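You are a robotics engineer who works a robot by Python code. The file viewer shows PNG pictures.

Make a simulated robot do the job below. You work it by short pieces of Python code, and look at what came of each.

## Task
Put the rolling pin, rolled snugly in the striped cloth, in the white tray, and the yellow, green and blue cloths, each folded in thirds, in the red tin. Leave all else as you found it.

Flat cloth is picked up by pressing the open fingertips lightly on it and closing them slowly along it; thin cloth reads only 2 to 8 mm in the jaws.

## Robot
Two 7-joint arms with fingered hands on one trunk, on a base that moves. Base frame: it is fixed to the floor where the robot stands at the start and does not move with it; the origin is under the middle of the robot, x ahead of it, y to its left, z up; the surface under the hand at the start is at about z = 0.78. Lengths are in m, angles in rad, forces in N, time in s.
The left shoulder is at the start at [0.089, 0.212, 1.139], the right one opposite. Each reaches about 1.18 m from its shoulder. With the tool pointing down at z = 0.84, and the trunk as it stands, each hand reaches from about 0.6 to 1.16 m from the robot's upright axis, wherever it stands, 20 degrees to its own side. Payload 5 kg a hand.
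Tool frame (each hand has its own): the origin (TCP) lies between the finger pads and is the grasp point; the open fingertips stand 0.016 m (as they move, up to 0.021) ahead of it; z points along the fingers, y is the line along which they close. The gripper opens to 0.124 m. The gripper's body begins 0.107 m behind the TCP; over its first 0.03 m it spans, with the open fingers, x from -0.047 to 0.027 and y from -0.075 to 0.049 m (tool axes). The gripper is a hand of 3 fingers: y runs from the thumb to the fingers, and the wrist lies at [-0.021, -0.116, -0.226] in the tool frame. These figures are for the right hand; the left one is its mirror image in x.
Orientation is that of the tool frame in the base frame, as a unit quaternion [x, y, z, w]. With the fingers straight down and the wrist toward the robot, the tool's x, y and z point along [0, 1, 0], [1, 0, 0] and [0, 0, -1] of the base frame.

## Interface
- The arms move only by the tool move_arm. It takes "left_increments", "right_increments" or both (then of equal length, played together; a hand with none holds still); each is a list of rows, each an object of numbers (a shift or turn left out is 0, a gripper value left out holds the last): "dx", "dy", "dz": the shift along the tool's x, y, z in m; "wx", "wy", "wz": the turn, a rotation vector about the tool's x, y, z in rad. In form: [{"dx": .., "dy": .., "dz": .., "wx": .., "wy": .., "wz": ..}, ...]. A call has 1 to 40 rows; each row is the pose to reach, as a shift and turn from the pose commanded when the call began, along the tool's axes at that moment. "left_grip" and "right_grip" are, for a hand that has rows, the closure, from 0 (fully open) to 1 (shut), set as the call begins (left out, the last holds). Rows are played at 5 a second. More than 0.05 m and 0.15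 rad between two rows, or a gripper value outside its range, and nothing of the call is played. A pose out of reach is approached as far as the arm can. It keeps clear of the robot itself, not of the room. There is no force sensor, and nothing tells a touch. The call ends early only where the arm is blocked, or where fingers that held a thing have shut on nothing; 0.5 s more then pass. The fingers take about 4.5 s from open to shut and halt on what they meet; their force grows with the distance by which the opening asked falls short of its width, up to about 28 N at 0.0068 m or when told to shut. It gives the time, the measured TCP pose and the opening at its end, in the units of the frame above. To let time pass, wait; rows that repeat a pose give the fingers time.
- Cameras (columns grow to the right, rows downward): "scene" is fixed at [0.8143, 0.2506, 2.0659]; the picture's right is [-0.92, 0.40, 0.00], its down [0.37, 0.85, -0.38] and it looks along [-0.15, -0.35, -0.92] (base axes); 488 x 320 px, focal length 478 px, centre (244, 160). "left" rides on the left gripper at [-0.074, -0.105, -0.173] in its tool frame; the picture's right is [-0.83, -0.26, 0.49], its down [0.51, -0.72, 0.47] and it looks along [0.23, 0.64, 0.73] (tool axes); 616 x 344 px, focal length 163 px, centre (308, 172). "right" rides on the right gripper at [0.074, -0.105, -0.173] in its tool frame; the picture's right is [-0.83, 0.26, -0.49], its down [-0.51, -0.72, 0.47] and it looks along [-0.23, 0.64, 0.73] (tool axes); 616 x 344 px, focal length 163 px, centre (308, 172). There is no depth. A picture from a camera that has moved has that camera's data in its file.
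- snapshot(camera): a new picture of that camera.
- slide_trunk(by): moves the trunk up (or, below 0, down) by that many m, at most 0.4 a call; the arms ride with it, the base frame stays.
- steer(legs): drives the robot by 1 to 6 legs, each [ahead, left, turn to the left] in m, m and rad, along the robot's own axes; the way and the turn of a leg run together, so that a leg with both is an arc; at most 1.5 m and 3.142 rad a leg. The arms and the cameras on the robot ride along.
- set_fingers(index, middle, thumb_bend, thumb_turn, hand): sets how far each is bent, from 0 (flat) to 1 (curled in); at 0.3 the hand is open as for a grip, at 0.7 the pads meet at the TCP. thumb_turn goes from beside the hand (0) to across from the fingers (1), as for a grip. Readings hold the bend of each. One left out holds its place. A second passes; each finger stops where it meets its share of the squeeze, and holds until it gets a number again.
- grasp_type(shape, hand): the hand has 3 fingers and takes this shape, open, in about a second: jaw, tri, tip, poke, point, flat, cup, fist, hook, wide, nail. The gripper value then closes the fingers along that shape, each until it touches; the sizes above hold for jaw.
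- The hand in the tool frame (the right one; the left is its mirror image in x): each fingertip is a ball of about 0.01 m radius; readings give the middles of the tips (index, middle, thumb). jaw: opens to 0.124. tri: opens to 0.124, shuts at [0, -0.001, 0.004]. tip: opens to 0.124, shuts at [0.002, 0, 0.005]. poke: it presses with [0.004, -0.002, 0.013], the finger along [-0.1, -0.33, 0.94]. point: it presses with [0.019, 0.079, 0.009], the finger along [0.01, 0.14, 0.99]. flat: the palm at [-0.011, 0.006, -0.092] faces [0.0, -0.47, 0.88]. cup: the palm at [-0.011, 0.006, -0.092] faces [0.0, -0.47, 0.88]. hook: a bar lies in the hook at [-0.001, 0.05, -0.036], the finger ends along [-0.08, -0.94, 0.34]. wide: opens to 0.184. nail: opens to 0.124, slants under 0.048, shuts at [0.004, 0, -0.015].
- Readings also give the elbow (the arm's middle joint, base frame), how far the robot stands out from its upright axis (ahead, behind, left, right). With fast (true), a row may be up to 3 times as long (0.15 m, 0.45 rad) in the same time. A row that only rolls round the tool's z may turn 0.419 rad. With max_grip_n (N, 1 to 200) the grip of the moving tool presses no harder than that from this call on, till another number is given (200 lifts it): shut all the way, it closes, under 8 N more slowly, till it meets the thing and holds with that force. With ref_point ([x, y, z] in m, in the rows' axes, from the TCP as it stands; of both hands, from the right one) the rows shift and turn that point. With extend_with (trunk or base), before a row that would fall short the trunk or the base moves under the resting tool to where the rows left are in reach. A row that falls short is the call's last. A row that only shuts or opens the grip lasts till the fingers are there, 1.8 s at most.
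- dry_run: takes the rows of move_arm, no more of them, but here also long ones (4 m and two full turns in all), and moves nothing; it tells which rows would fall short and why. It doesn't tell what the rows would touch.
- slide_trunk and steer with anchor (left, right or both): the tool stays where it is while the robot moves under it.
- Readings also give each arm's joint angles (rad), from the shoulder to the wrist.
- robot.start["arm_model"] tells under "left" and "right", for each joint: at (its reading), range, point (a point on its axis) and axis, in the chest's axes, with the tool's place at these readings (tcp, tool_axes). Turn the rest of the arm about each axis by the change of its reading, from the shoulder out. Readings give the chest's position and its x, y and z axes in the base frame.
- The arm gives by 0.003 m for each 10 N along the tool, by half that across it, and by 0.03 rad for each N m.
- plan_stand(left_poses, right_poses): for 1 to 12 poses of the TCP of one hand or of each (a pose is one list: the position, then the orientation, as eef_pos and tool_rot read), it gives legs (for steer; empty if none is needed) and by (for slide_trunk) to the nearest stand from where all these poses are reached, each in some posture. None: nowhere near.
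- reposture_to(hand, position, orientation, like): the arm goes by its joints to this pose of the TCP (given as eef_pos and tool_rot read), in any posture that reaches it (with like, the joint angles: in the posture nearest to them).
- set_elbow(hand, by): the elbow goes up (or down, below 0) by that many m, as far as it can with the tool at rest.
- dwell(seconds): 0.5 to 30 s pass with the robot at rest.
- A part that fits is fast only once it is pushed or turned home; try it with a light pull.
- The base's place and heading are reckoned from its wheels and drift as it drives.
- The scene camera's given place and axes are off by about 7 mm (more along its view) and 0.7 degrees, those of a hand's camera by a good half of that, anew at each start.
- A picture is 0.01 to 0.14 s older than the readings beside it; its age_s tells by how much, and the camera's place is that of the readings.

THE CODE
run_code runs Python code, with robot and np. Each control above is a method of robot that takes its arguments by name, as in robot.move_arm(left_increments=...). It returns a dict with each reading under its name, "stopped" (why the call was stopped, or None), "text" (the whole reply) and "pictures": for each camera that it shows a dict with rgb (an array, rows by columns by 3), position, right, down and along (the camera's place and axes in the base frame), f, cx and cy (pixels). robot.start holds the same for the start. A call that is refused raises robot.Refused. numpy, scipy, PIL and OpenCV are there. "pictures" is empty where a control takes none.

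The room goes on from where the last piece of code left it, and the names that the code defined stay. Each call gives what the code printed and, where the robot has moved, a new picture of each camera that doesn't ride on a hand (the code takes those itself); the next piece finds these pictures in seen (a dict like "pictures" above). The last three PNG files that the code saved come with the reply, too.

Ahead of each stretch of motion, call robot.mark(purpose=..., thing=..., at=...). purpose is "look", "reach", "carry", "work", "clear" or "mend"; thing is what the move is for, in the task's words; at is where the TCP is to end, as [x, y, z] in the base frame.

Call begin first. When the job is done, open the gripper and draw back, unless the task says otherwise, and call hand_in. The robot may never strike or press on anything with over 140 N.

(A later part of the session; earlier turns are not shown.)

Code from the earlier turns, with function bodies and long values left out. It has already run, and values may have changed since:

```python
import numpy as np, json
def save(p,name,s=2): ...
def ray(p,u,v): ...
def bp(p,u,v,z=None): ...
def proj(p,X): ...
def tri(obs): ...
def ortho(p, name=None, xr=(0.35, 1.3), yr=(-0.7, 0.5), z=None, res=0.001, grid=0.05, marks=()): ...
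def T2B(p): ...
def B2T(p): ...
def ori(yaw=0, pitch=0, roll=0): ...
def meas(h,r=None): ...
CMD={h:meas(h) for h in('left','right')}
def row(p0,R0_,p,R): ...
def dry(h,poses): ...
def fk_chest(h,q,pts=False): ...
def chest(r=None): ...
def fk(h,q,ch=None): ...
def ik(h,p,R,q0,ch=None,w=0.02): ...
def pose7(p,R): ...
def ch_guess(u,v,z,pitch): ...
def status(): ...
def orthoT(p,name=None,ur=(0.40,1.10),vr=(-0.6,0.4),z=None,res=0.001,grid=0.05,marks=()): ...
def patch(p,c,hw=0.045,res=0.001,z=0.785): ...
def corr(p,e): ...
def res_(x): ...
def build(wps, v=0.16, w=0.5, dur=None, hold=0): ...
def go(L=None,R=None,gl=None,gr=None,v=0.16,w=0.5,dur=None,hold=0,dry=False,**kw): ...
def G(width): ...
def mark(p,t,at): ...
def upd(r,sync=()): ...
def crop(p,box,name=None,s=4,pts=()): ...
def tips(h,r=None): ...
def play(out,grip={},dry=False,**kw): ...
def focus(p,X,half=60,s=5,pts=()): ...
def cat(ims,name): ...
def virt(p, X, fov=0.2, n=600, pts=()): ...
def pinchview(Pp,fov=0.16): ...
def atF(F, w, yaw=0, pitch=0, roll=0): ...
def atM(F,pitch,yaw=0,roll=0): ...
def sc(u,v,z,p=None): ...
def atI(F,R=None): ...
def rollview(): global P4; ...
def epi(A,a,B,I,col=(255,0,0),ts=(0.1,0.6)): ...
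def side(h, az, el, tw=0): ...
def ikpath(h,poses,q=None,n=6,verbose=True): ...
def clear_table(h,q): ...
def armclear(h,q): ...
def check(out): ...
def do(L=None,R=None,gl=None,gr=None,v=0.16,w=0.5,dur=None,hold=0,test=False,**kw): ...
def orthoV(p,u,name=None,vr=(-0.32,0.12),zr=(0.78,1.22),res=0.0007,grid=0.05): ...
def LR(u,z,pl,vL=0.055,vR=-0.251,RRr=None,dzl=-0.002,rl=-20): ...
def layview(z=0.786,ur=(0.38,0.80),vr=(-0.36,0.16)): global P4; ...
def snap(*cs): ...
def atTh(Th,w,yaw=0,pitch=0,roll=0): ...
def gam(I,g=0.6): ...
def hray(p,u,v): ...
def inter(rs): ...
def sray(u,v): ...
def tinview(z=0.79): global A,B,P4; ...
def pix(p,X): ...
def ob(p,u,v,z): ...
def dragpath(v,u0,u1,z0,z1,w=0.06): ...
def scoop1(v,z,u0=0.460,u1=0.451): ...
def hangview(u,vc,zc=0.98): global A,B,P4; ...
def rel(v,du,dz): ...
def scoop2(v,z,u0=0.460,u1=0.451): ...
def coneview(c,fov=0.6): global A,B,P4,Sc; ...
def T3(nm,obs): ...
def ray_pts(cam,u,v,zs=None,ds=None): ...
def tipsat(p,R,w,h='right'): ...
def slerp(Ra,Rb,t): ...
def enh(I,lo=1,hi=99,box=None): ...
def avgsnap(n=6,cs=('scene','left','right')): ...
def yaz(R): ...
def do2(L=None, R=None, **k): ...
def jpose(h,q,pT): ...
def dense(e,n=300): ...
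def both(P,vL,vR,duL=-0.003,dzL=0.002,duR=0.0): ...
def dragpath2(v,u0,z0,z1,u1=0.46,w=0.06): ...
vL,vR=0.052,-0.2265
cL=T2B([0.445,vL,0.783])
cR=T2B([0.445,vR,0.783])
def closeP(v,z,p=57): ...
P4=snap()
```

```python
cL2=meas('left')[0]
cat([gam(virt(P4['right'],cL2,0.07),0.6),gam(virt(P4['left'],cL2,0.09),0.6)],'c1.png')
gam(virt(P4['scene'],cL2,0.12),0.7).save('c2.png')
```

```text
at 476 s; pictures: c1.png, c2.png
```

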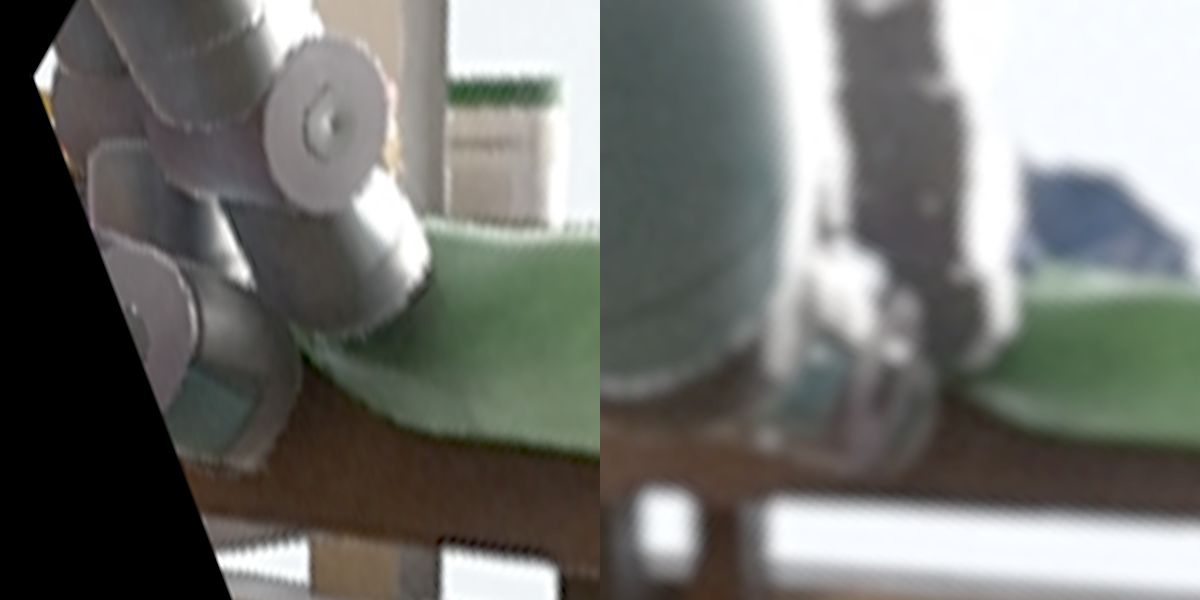

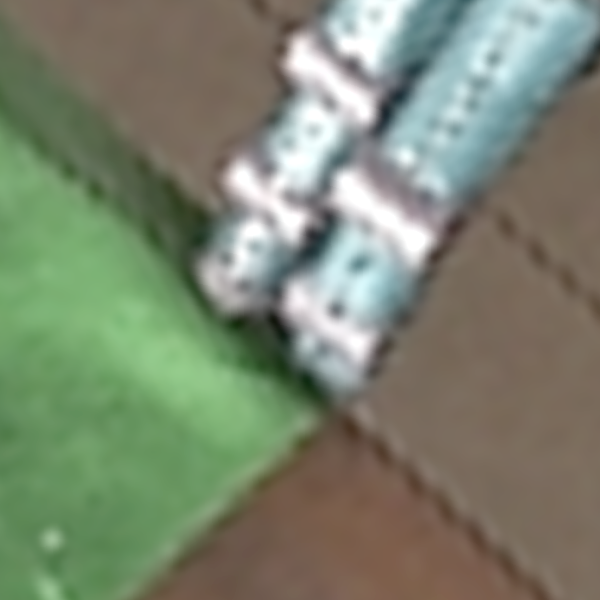

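```python
def both2(P,vL,vR,duL=0,duR=0,dzL=-0.001,dzR=0.001):
    vL=np.broadcast_to(vL,(len(P),));vR=np.broadcast_to(vR,(len(P),))
    return dict(L=[([u+duL,a,z+dzL],ori(0,p)) for (u,z,p),a in zip(P,vL)],R=[([u+duR,b,z+dzR],ori(0,p)) for (u,z,p),b in zip(P,vR)])
mark('work','green cloth',[0.506,vL,0.818])
do(**both2([(0.397,0.802,62)],vL,vR),dur=[0.8]);status()
P4=snap()
cat([gam(virt(P4['right'],meas('left')[0],0.14),0.7),gam(virt(P4['left'],meas('right')[0],0.14),0.7)],'c1.png')
orthoT(P4['scene'],'o1.png',ur=(0.32,0.66),vr=(-0.32,0.14),z=0.786,res=0.0005,grid=0.05)
```

```text
4 rows: every row is in reach
  left clearance 0.185 ik err 0.000 q_end [ 1.22  0.92 -2.06  2.27 -1.3  -1.8   1.91]
  right clearance 0.198 ik err 0.000 q_end [ 0.98  0.9  -1.77  2.26 -1.36 -1.64  1.81]
left T [0.3982 0.052  0.8001] err(T) [ 1.2  0.  -0.9] rot err [ 0.007 -0.    -0.002] w 0.0 q [1.145, 0.942, -1.967, 2.269, -1.319, -1.74, 1.894] elbow [0.184 0.476 0.985]
right T [ 0.3957 -0.2256  0.8033] err(T) [-1.3  0.9  0.3] rot err [0.003 0.006 0.001] w 0.0014 q [0.99, 0.902, -1.784, 2.265, -1.361, -1.644, 1.817] elbow [ 0.146 -0.668  0.95 ]
t 477.1
at 478 s; pictures: scene, c1.png, o1.png
```

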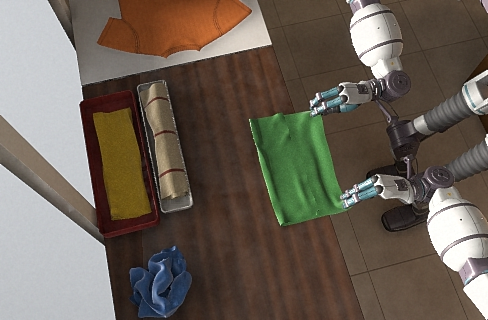

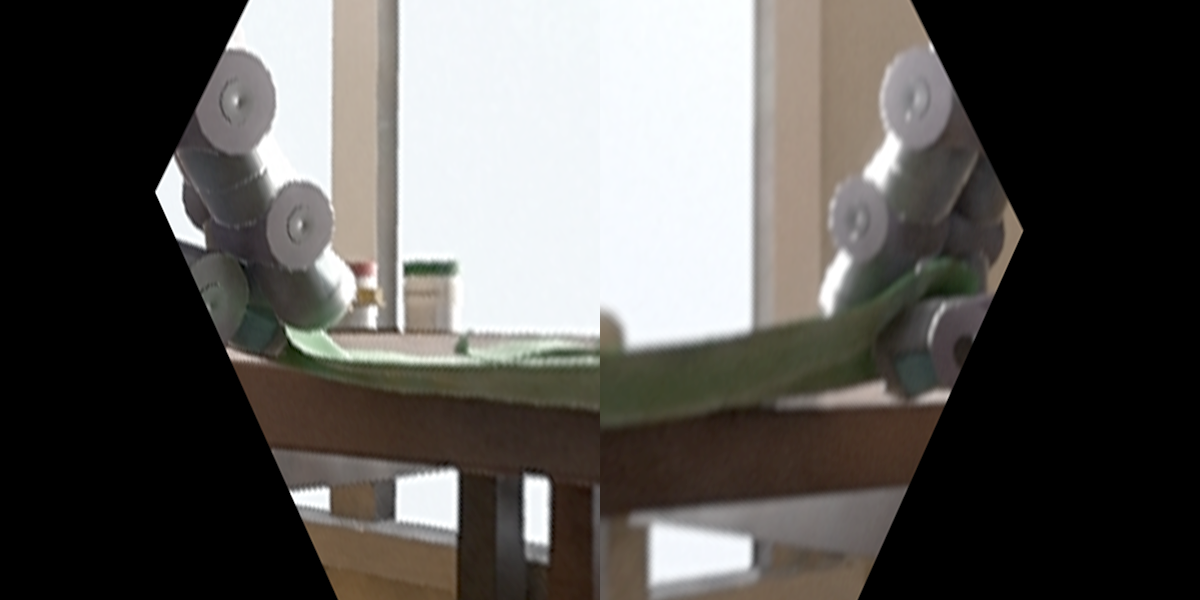

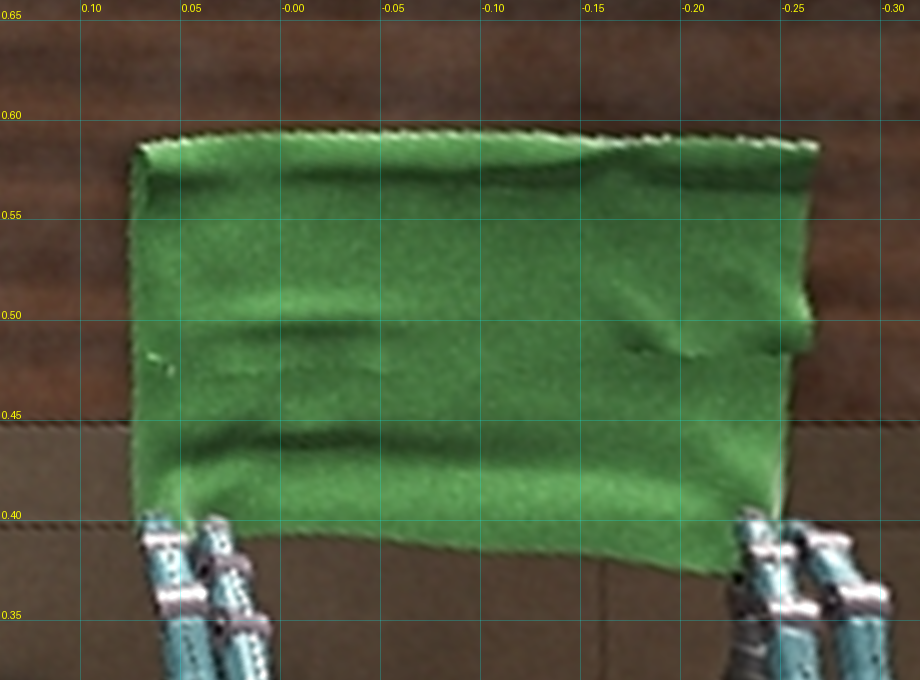

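```python
P=[(0.348,0.818,66),(0.372,0.854,65),(0.426,0.876,59),(0.471,0.863,42),(0.494,0.840,16),(0.502,0.821,-10)]
do(**both2(P,vL,vR),dur=[0.8,0.6,0.7,0.7,0.75,0.75],hold=1);status()
layview(0.79,(0.36,0.66),(-0.32,0.14))
```

```text
23 rows: every row is in reach
  left clearance 0.185 ik err 0.007 q_end [ 1.67  0.98 -1.58  2.25  0.74 -1.35  1.38]
  right clearance 0.191 ik err 0.003 q_end [ 1.46  0.89 -1.33  2.24  0.69 -1.49  1.3 ]
left T [0.5026 0.0513 0.8194] err(T) [ 0.6 -0.7 -0.6] rot err [ 0.003 -0.003  0.002] w 0.0 q [1.552, 0.977, -1.443, 2.251, 0.721, -1.388, 1.328] elbow [0.268 0.485 1.098]
right T [ 0.501  -0.2255  0.822 ] err(T) [-1.  1.  0.] rot err [-0.001  0.007 -0.   ] w 0.0015 q [1.48, 0.892, -1.356, 2.244, 0.693, -1.47, 1.318] elbow [ 0.275 -0.665  1.065]
t 483.2
at 483 s; pictures: scene, o1.png, o2.png, o3.png
```

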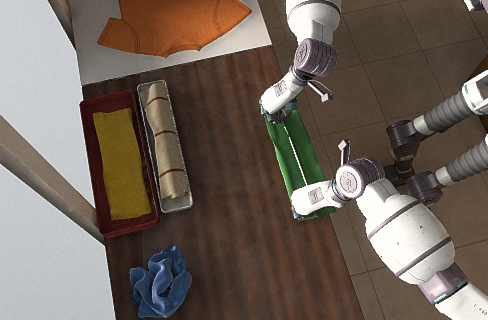

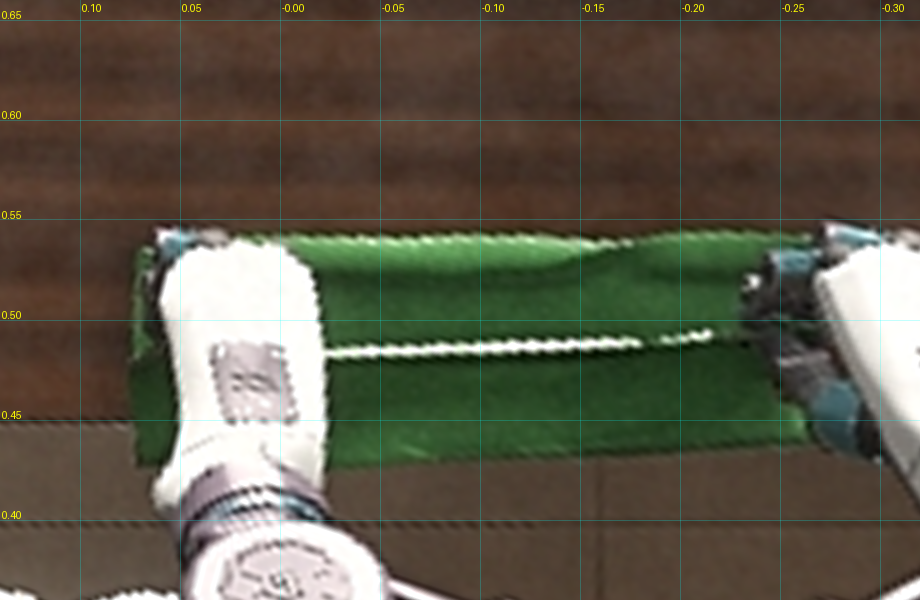

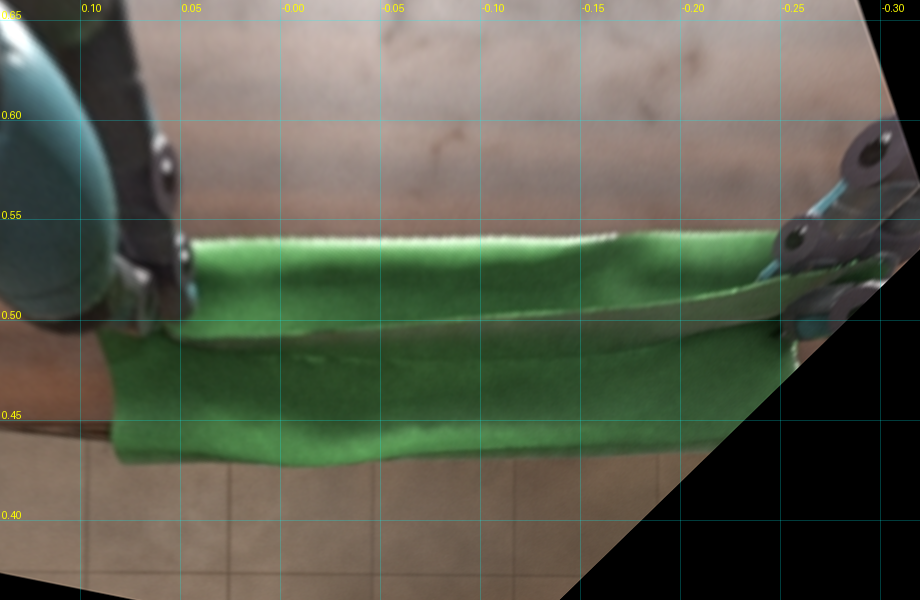

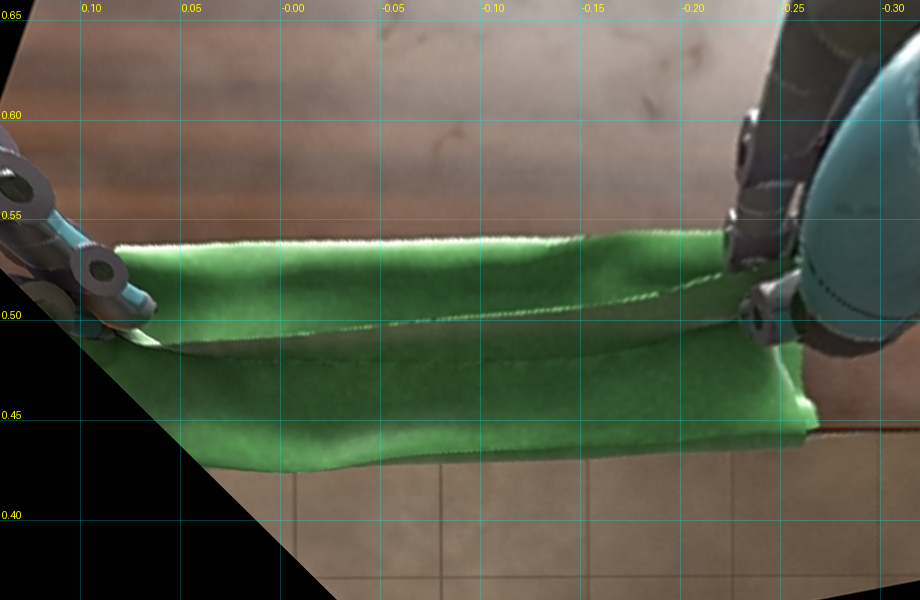

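```python
do(**both2([(0.508,0.818,-24)],vL,vR),dur=[0.6])
P=[(0.513,0.819,-21),(0.546,0.817,-9),(0.574,0.82,-1),(0.56,0.852,6),(0.495,0.848,20)]
d=both2(P,vL,vR)
d['L'].append(atF([0.463,vL,0.826],0.05,0,40));d['R'].append(atF([0.468,vR-0.006,0.826],0.05,0,40))
mark('clear','green cloth',d['L'][-1][0])
do(**d,dur=[0.7,0.6,0.5,0.5,0.7,0.9],gl=G(0.05),gr=G(0.05));status()
P4=snap()
orthoT(P4['scene'],'o1.png',ur=(0.36,0.62),vr=(-0.32,0.14),z=0.79,res=0.0004,grid=0.05)
c=T2B([0.48,-0.09,0.79]);cat([gam(virt(P4['left'],c,0.4,n=700),0.8),gam(virt(P4['right'],c,0.4,n=700),0.8)],'c1.png')
```

```text
3 rows: every row is in reach
  left clearance 0.205 ik err 0.000 q_end [ 1.6   0.92 -1.41  2.1   1.02 -1.44  1.19]
  right clearance 0.201 ik err 0.000 q_end [ 1.52  0.83 -1.32  2.09  0.98 -1.53  1.2 ]
20 rows: every row is in reach
  left clearance 0.183 ik err 0.010 q_end [ 1.15  1.03 -1.71  2.44 -0.8  -1.51  1.75]
  right clearance 0.185 ik err 0.004 q_end [ 1.08  0.97 -1.62  2.42 -0.79 -1.5   1.67]
left T [0.4334 0.0529 0.8057] err(T) [ 0.5  0.9 -0.9] rot err [ 0.006  0.001 -0.001] w 0.0505 q [1.161, 1.033, -1.721, 2.436, -0.785, -1.513, 1.749] elbow [0.174 0.502 1.017]
right T [ 0.4373 -0.2327  0.806 ] err(T) [-0.6 -0.2 -0.6] rot err [0.004 0.003 0.003] w 0.0493 q [1.112, 0.967, -1.653, 2.421, -0.777, -1.511, 1.689] elbow [ 0.171 -0.687  0.99 ]
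t 489.4
at 489 s; pictures: scene, o1.png, c1.png
```

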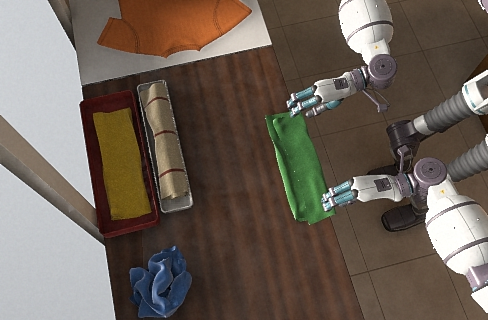

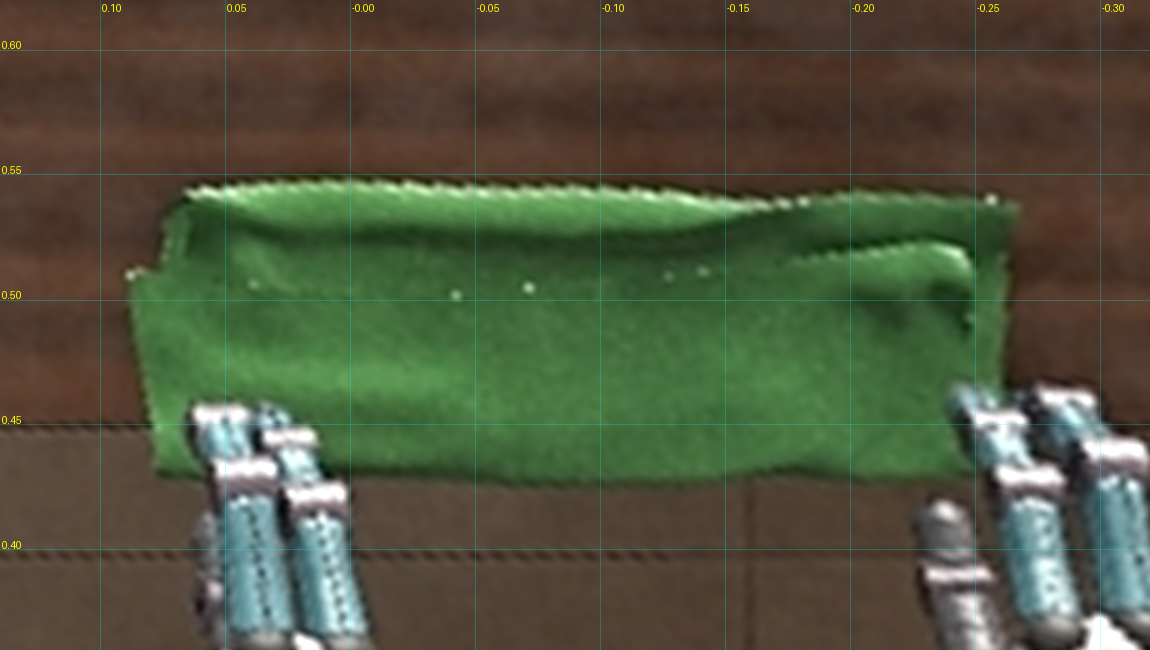

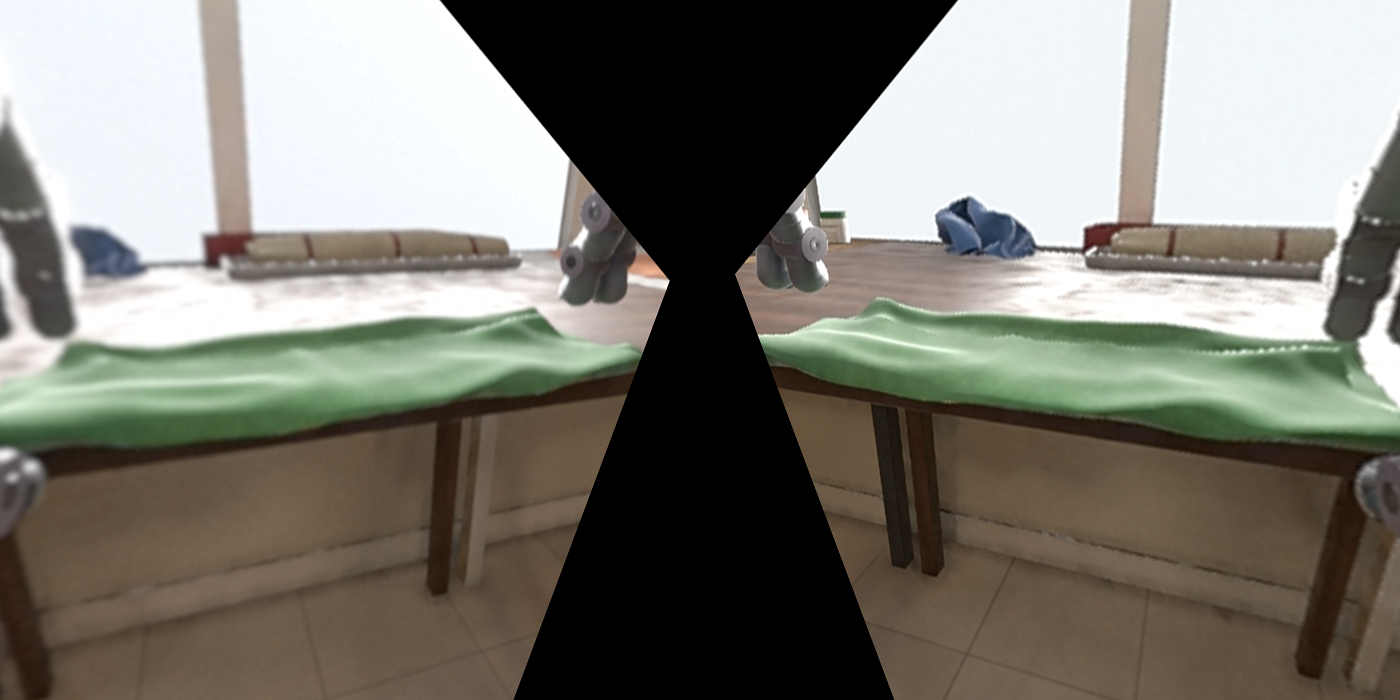

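```python
vL,vR=0.035,-0.195
Lp=[([0.475,0.046,0.838],ori(0,22)),([0.533,vL,0.828],ori(0,0))]
Rp=[([0.478,-0.218,0.838],ori(0,22)),([0.539,vR,0.828],ori(0,0))]
mark('mend','green cloth',[0.533,vL,0.795])
do(L=Lp,R=Rp,dur=[0.8,0.9],gl=G(0.034),gr=G(0.034));status()
P4=snap()
c=T2B([0.52,-0.08,0.79]);A=virt(P4['left'],c,0.4,n=700);B=virt(P4['right'],c,0.4,n=700);cat([gam(A,0.8),gam(B,0.8)],'c1.png')
orthoT(P4['left'],'o2.png',ur=(0.40,0.60),vr=(-0.30,0.12),z=0.79,res=0.0004,grid=0.02)
orthoT(P4['right'],'o3.png',ur=(0.40,0.60),vr=(-0.30,0.12),z=0.79,res=0.0004,grid=0.02)
for h in('left','right'): print(h,[np.round(B2T(x),4) for x in tips(h)])
```

```text
9 rows: every row is in reach
  left clearance 0.184 ik err 0.012 q_end [ 1.54  0.94 -1.45  2.26  0.51 -1.39  1.39]
  right clearance 0.184 ik err 0.004 q_end [ 1.44  0.81 -1.34  2.23  0.48 -1.49  1.34]
left T [0.5341 0.0348 0.8264] err(T) [ 1.1 -0.2 -1.6] rot err [ 0.004 -0.005  0.001] w 0.0325 q [1.539, 0.946, -1.456, 2.26, 0.52, -1.377, 1.393] elbow [0.276 0.475 1.087]
right T [ 0.5378 -0.195   0.8277] err(T) [-1.2  0.  -0.3] rot err [ 0.004  0.001 -0.002] w 0.0337 q [1.459, 0.817, -1.358, 2.227, 0.492, -1.48, 1.354] elbow [ 0.292 -0.64   1.044]
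t 491.9
left [array([0.5608, 0.0269, 0.8216]), array([0.5603, 0.0501, 0.8211]), array([0.5065, 0.0345, 0.8224])]
right [array([ 0.5632, -0.1875,  0.8229]), array([ 0.5643, -0.2109,  0.8226]), array([ 0.5095, -0.1953,  0.8234])]
at 492 s; pictures: scene, c1.png, o2.png, o3.png
```

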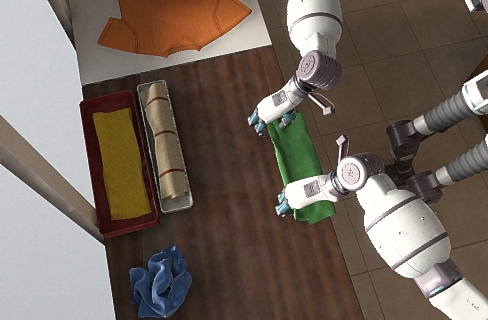

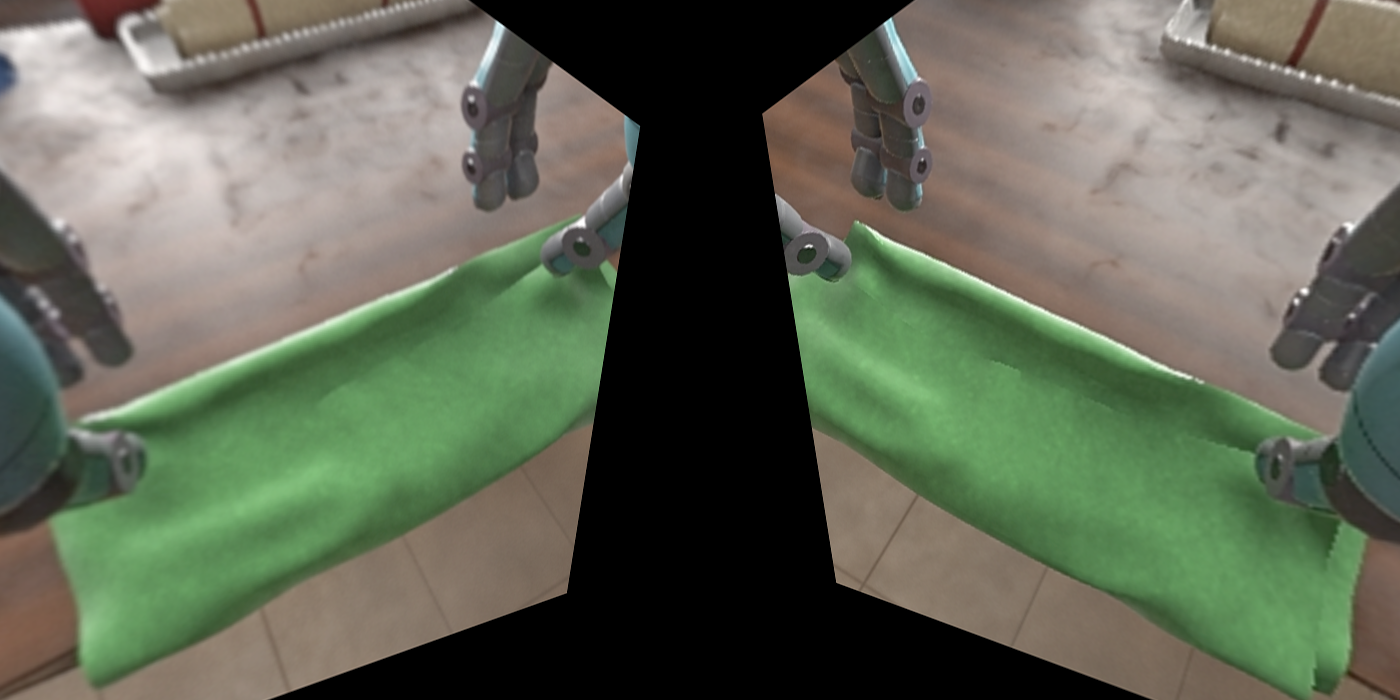

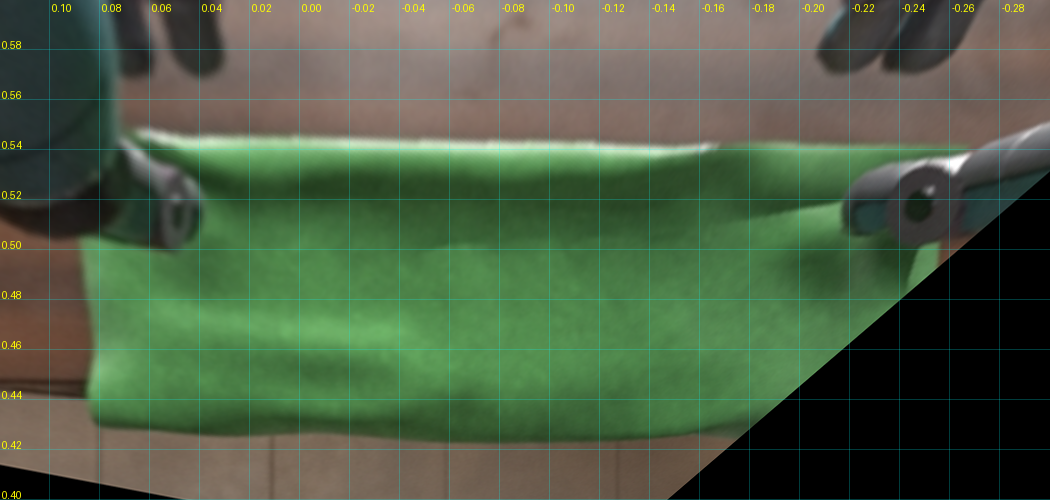

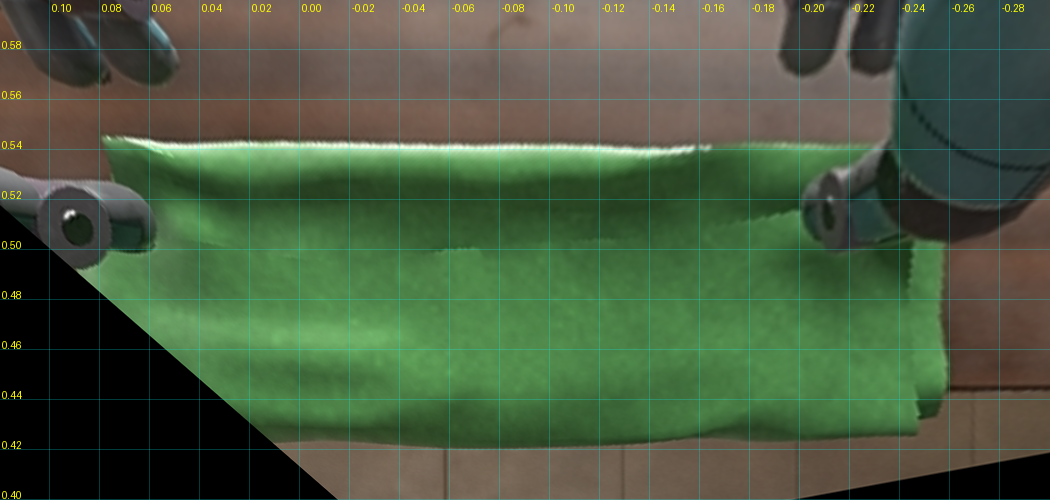

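```python
Lq=([0.531,vL,0.7955],ori(0,0));Rq=([0.541,vR,0.7962],ori(0,0))
do(L=[Lq],R=[Rq],dur=[0.8]);status()
do(L=[Lq],R=[Rq],dur=[0.4],gl=1,gr=1,max_grip_n=25,hold=4);status()
P4=snap();pinchview(P4,0.12)
```

```text
4 rows: every row is in reach
  left clearance 0.162 ik err 0.000 q_end [ 1.5   0.94 -1.48  2.23  0.45 -1.35  1.41]
  right clearance 0.162 ik err 0.000 q_end [ 1.42  0.81 -1.38  2.19  0.44 -1.44  1.36]
left T [0.5314 0.0344 0.7972] err(T) [ 0.4 -0.6  1.7] rot err [ 0.005 -0.006  0.001] w 0.0337 q [1.491, 0.935, -1.468, 2.231, 0.466, -1.347, 1.401] elbow [0.272 0.473 1.072]
right T [ 0.5404 -0.1946  0.7992] err(T) [-0.6  0.4  3. ] rot err [ 0.002  0.004 -0.002] w 0.034 q [1.417, 0.81, -1.37, 2.19, 0.443, -1.438, 1.354] elbow [ 0.286 -0.638  1.031]
t 493.2
6 rows: every row is in reach
  left clearance 0.162 ik err 0.000 q_end [ 1.49  0.93 -1.47  2.23  0.45 -1.35  1.4 ]
  right clearance 0.161 ik err 0.000 q_end [ 1.41  0.81 -1.37  2.19  0.43 -1.44  1.36]
left T [0.5315 0.0352 0.7963] err(T) [0.5 0.2 0.8] rot err [ 0.002 -0.006  0.001] w 0.0 q [1.489, 0.937, -1.47, 2.232, 0.457, -1.346, 1.403] elbow [0.271 0.472 1.071]
right T [ 0.54   -0.1932  0.7988] err(T) [-1.   1.8  2.6] rot err [ 0.002  0.007 -0.002] w 0.0 q [1.417, 0.81, -1.37, 2.19, 0.44, -1.438, 1.358] elbow [ 0.287 -0.637  1.03 ]
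t 496.2
at 496 s; pictures: scene, c1.png, c2.png
```

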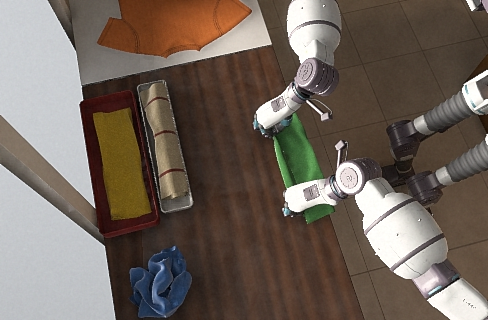

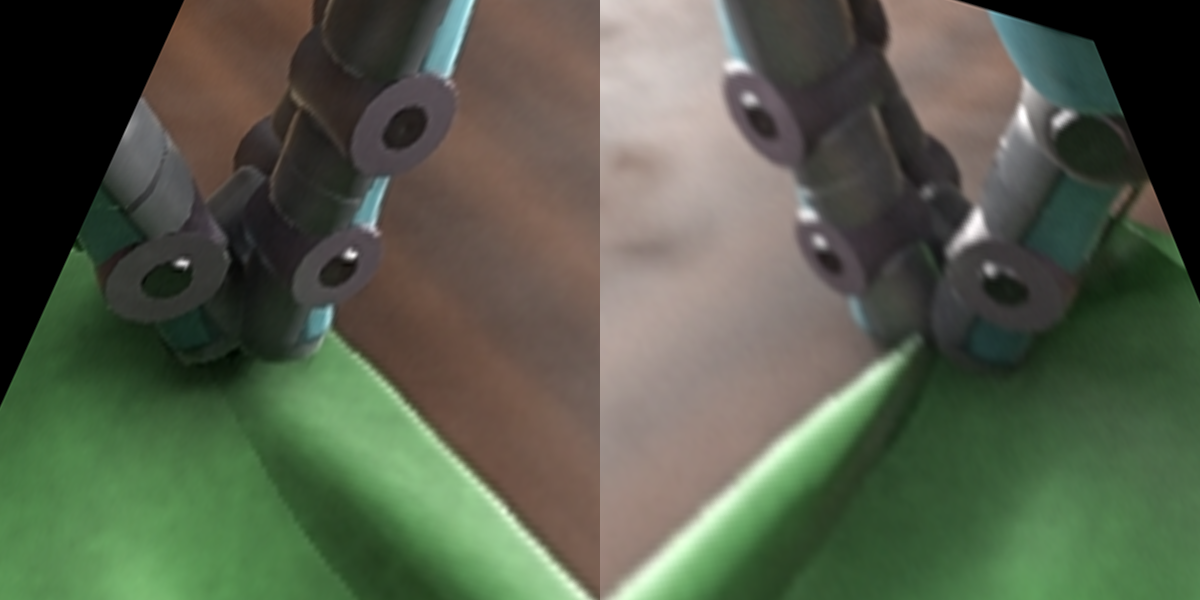

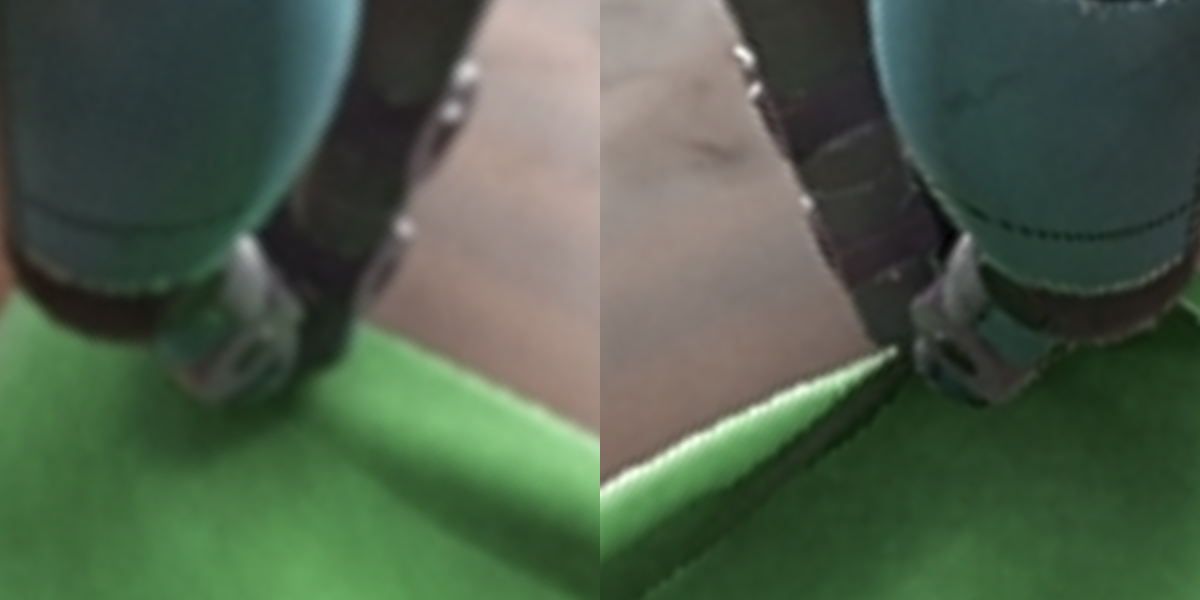

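```python
mark('mend','green cloth',[0.541,vR,0.835])
do(L=[([0.531,vL,0.812],ori(0,0)),([0.542,vL,0.825],ori(0,-3))],R=[([0.541,vR,0.812],ori(0,0)),([0.541,vR,0.835],ori(0,0))],dur=[0.6,0.6],gl=G(0.036));status()
P4=snap()
c=T2B([0.52,-0.08,0.79]);A=virt(P4['left'],c,0.4,n=700);B=virt(P4['right'],c,0.4,n=700);cat([gam(A,0.8),gam(B,0.8)],'c1.png')
orthoT(P4['right'],'o3.png',ur=(0.40,0.60),vr=(-0.30,0.12),z=0.79,res=0.0004,grid=0.02)
orthoT(P4['scene'],'o1.png',ur=(0.40,0.60),vr=(-0.30,0.12),z=0.79,res=0.0004,grid=0.02)
```

```text
6 rows: every row is in reach
  left clearance 0.166 ik err 0.000 q_end [ 1.55  0.93 -1.44  2.22  0.59 -1.38  1.35]
  right clearance 0.164 ik err 0.000 q_end [ 1.46  0.81 -1.34  2.23  0.5  -1.49  1.35]
left T [0.5432 0.0352 0.8241] err(T) [ 1.2  0.2 -0.9] rot err [ 0.001 -0.001  0.001] w 0.033 q [1.553, 0.93, -1.447, 2.215, 0.592, -1.372, 1.356] elbow [0.283 0.47  1.089]
right T [ 0.5402 -0.1954  0.8345] err(T) [-0.8 -0.4 -0.5] rot err [ 0.004  0.001 -0.002] w 0.0 q [1.464, 0.817, -1.346, 2.229, 0.503, -1.487, 1.347] elbow [ 0.294 -0.64   1.047]
t 497.9
at 498 s; pictures: scene, c1.png, o3.png, o1.png
```

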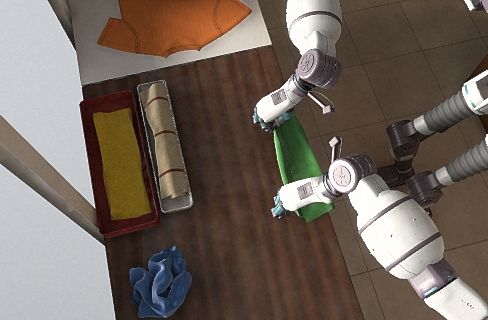

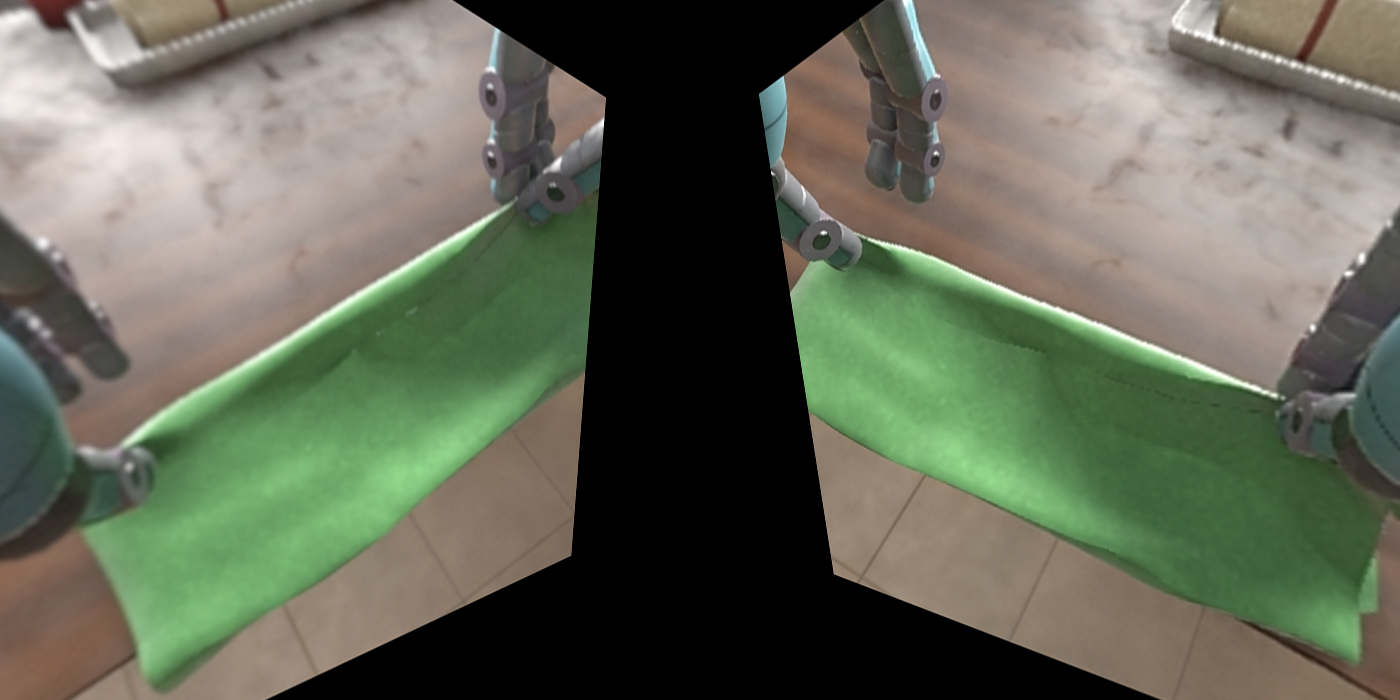

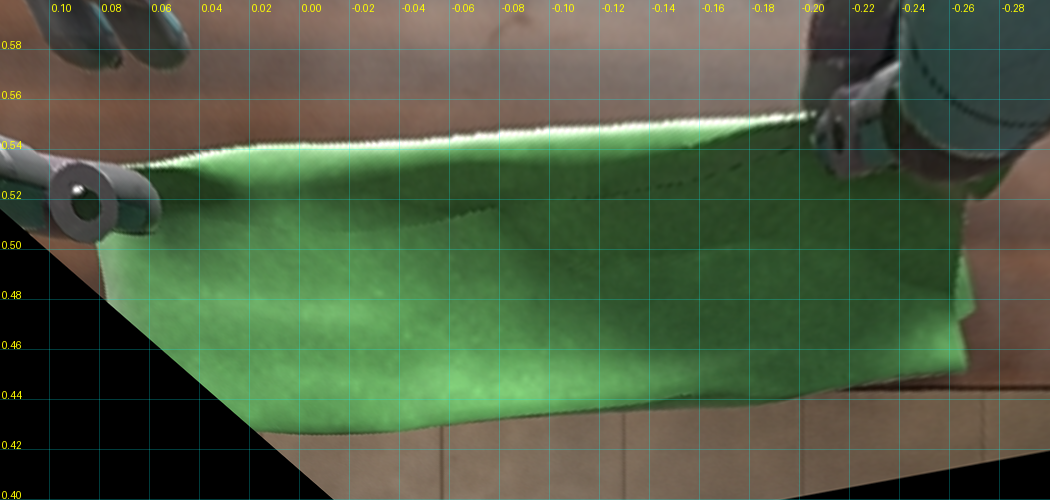

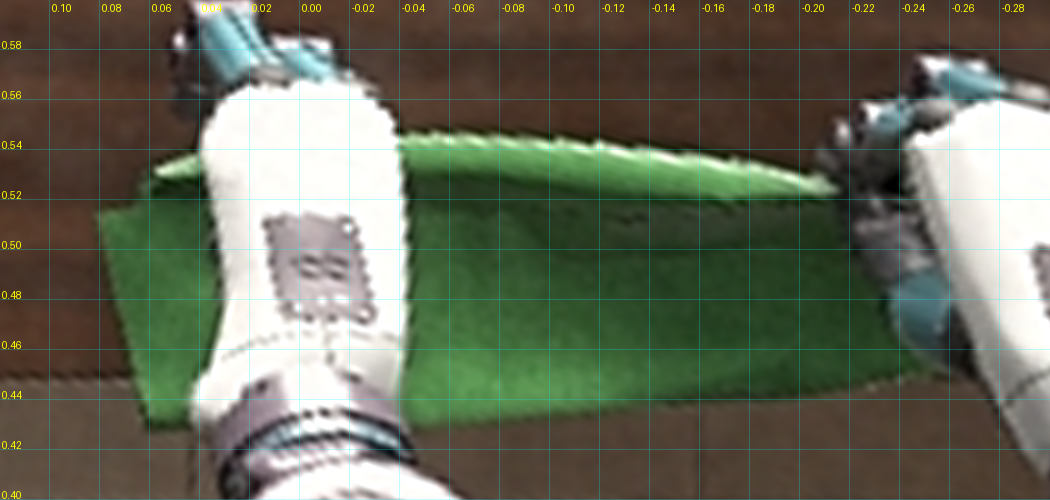

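```python
do(L=[([0.538,0.02,0.835],ori(0,0))],R=[([0.545,vR+0.012,0.90],ori(0,0))],dur=[1.0],hold=1);status()
P4=snap()
c=T2B([0.52,-0.08,0.82]);A=virt(P4['left'],c,0.4,n=700);B=virt(P4['right'],c,0.4,n=700);cat([gam(A,0.8),gam(B,0.8)],'c1.png')
orthoT(P4['right'],'o3.png',ur=(0.40,0.60),vr=(-0.30,0.12),z=0.80,res=0.0004,grid=0.02)
orthoT(P4['scene'],'o1.png',ur=(0.40,0.60),vr=(-0.30,0.12),z=0.80,res=0.0004,grid=0.02)
```

```text
6 rows: every row is in reach
  left clearance 0.196 ik err 0.000 q_end [ 1.55  0.91 -1.45  2.26  0.53 -1.42  1.4 ]
  right clearance 0.198 ik err 0.000 q_end [ 1.55  0.79 -1.29  2.26  0.61 -1.59  1.34]
left T [0.539  0.0202 0.8338] err(T) [ 1.   0.2 -1.2] rot err [ 0.007 -0.005  0.001] w 0.033 q [1.548, 0.909, -1.447, 2.248, 0.532, -1.405, 1.396] elbow [0.289 0.464 1.085]
right T [ 0.5446 -0.1828  0.8998] err(T) [-0.4  0.2 -0.2] rot err [ 0.004  0.001 -0.002] w 0.0 q [1.548, 0.787, -1.293, 2.26, 0.614, -1.581, 1.339] elbow [ 0.318 -0.63   1.071]
t 499.9
at 500 s; pictures: scene, c1.png, o3.png, o1.png
```

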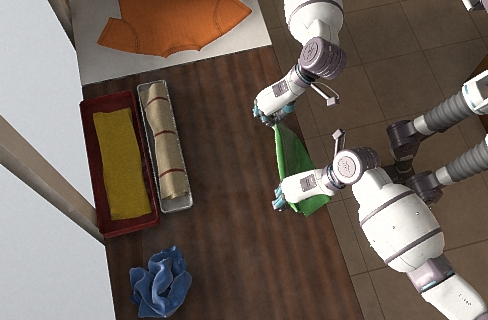

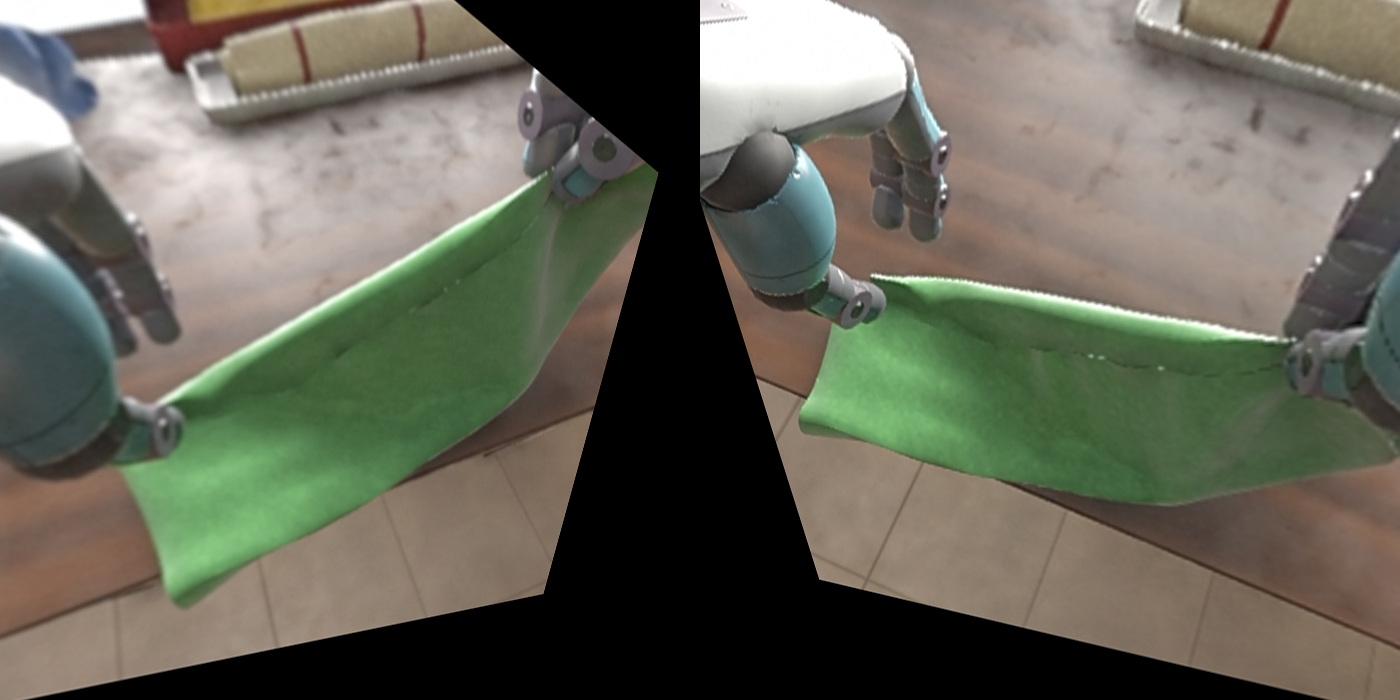

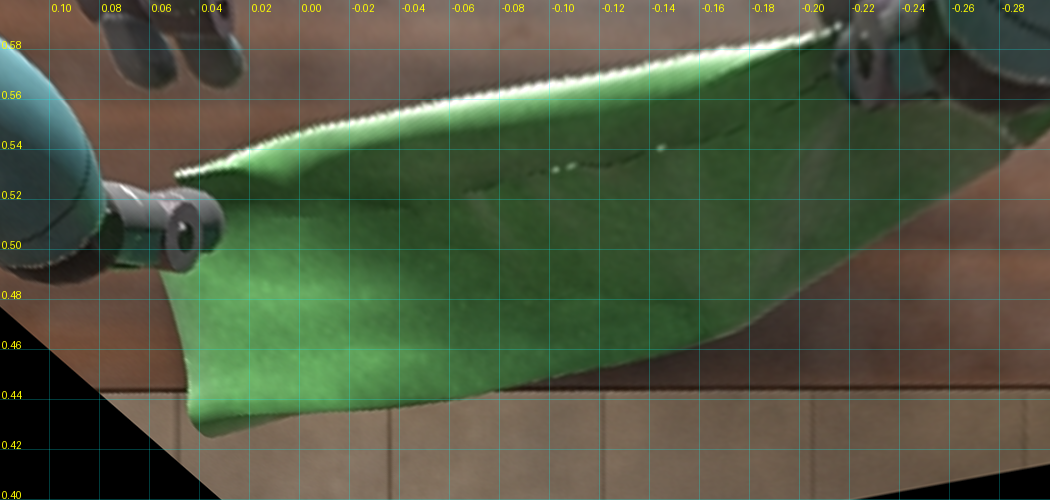

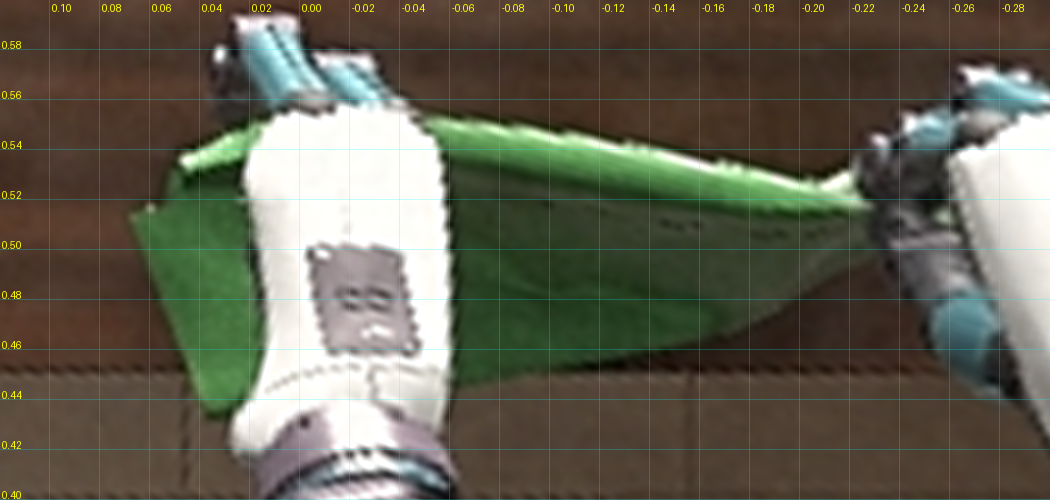

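```python
RLf=side('left',-62,-15);RL0=CMD['left'][1];RRf=ori(0,28,0);RR0=CMD['right'][1]
Lp=[([0.56,0.075,0.89],slerp(RL0,RLf,0.1)),([0.61,0.13,1.02],slerp(RL0,RLf,0.5)),([0.655,0.10,1.15],RLf)]
Rp=[([0.575,-0.145,0.99],slerp(RR0,RRf,0.15)),([0.655,-0.09,1.20],slerp(RR0,RRf,0.6)),([0.72,-0.07,1.41],RRf)]
q=ikpath('left',Lp);q=ikpath('right',Rp)
do(L=Lp,R=Rp,dur=[0.9,1.3,1.5],test=True)
```

```text
left [ 1.58  1.08 -1.36  2.27  0.65 -1.24  1.38] 0.0 0.0 elb [0.24 0.51 1.13] wr [0.44 0.12 1.11]
left [ 1.57  1.33 -1.19  2.23  0.85 -0.77  1.58] 0.0 0.0 elb [0.14 0.57 1.18] wr [0.45 0.25 1.18]
left [ 1.36  1.29 -0.92  2.24  0.43 -0.55  2.43] 0.0 0.0 elb [0.14 0.56 1.15] wr [0.45 0.24 1.19]
right [ 1.68  0.68 -1.23  2.23  0.68 -1.69  1.33] 0.0 0.0 elb [ 0.37 -0.59  1.1 ] wr [ 0.44 -0.17  1.21]
right [ 1.96  0.5  -1.13  2.05  0.72 -1.77  1.24] 0.0 0.0 elb [ 0.43 -0.52  1.21] wr [ 0.48 -0.11  1.38]
right [ 2.21  0.38 -1.06  1.76  0.71 -1.71  1.06] 0.0 0.0 elb [ 0.44 -0.47  1.33] wr [ 0.51 -0.09  1.55]
19 rows: every row is in reach
  left clearance 0.209 ik err 0.000 q_end [ 1.36  1.29 -0.92  2.24  0.43 -0.55  2.43]
  right clearance 0.247 ik err 0.000 q_end [ 2.21  0.38 -1.06  1.76  0.71 -1.71  1.06]
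at 500 s; pictures: scene
```

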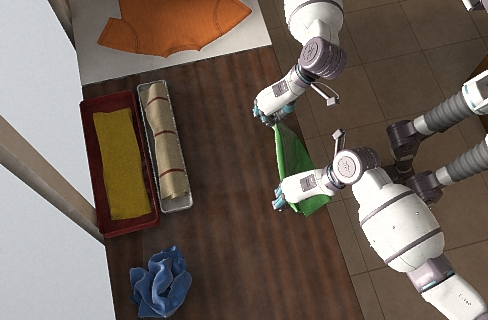

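```python
mark('mend','green cloth',Rp[-1][0])
do(L=Lp,R=Rp,dur=[0.9,1.3,1.5],hold=3);status()
coneview([0.72,-0.06,1.25],0.45)
```

```text
22 rows: every row is in reach
  left clearance 0.209 ik err 0.000 q_end [ 1.36  1.29 -0.92  2.24  0.43 -0.55  2.43]
  right clearance 0.247 ik err 0.000 q_end [ 2.21  0.38 -1.06  1.76  0.71 -1.71  1.06]
left T [0.6573 0.1011 1.1478] err(T) [ 2.3  1.1 -2.2] rot err [ 0.006  0.002 -0.   ] w 0.033 q [1.389, 1.295, -0.951, 2.227, 0.433, -0.541, 2.431] elbow [0.143 0.562 1.154]
right T [ 0.7207 -0.0709  1.4096] err(T) [ 0.7 -0.9 -0.4] rot err [0.003 0.001 0.001] w 0.0 q [2.211, 0.38, -1.059, 1.752, 0.71, -1.71, 1.059] elbow [ 0.444 -0.465  1.326]
t 505.0
cams [0.496 0.183 1.261] [0.547 0.    1.515]
at 505 s; pictures: scene, c1.png, c2.png
```

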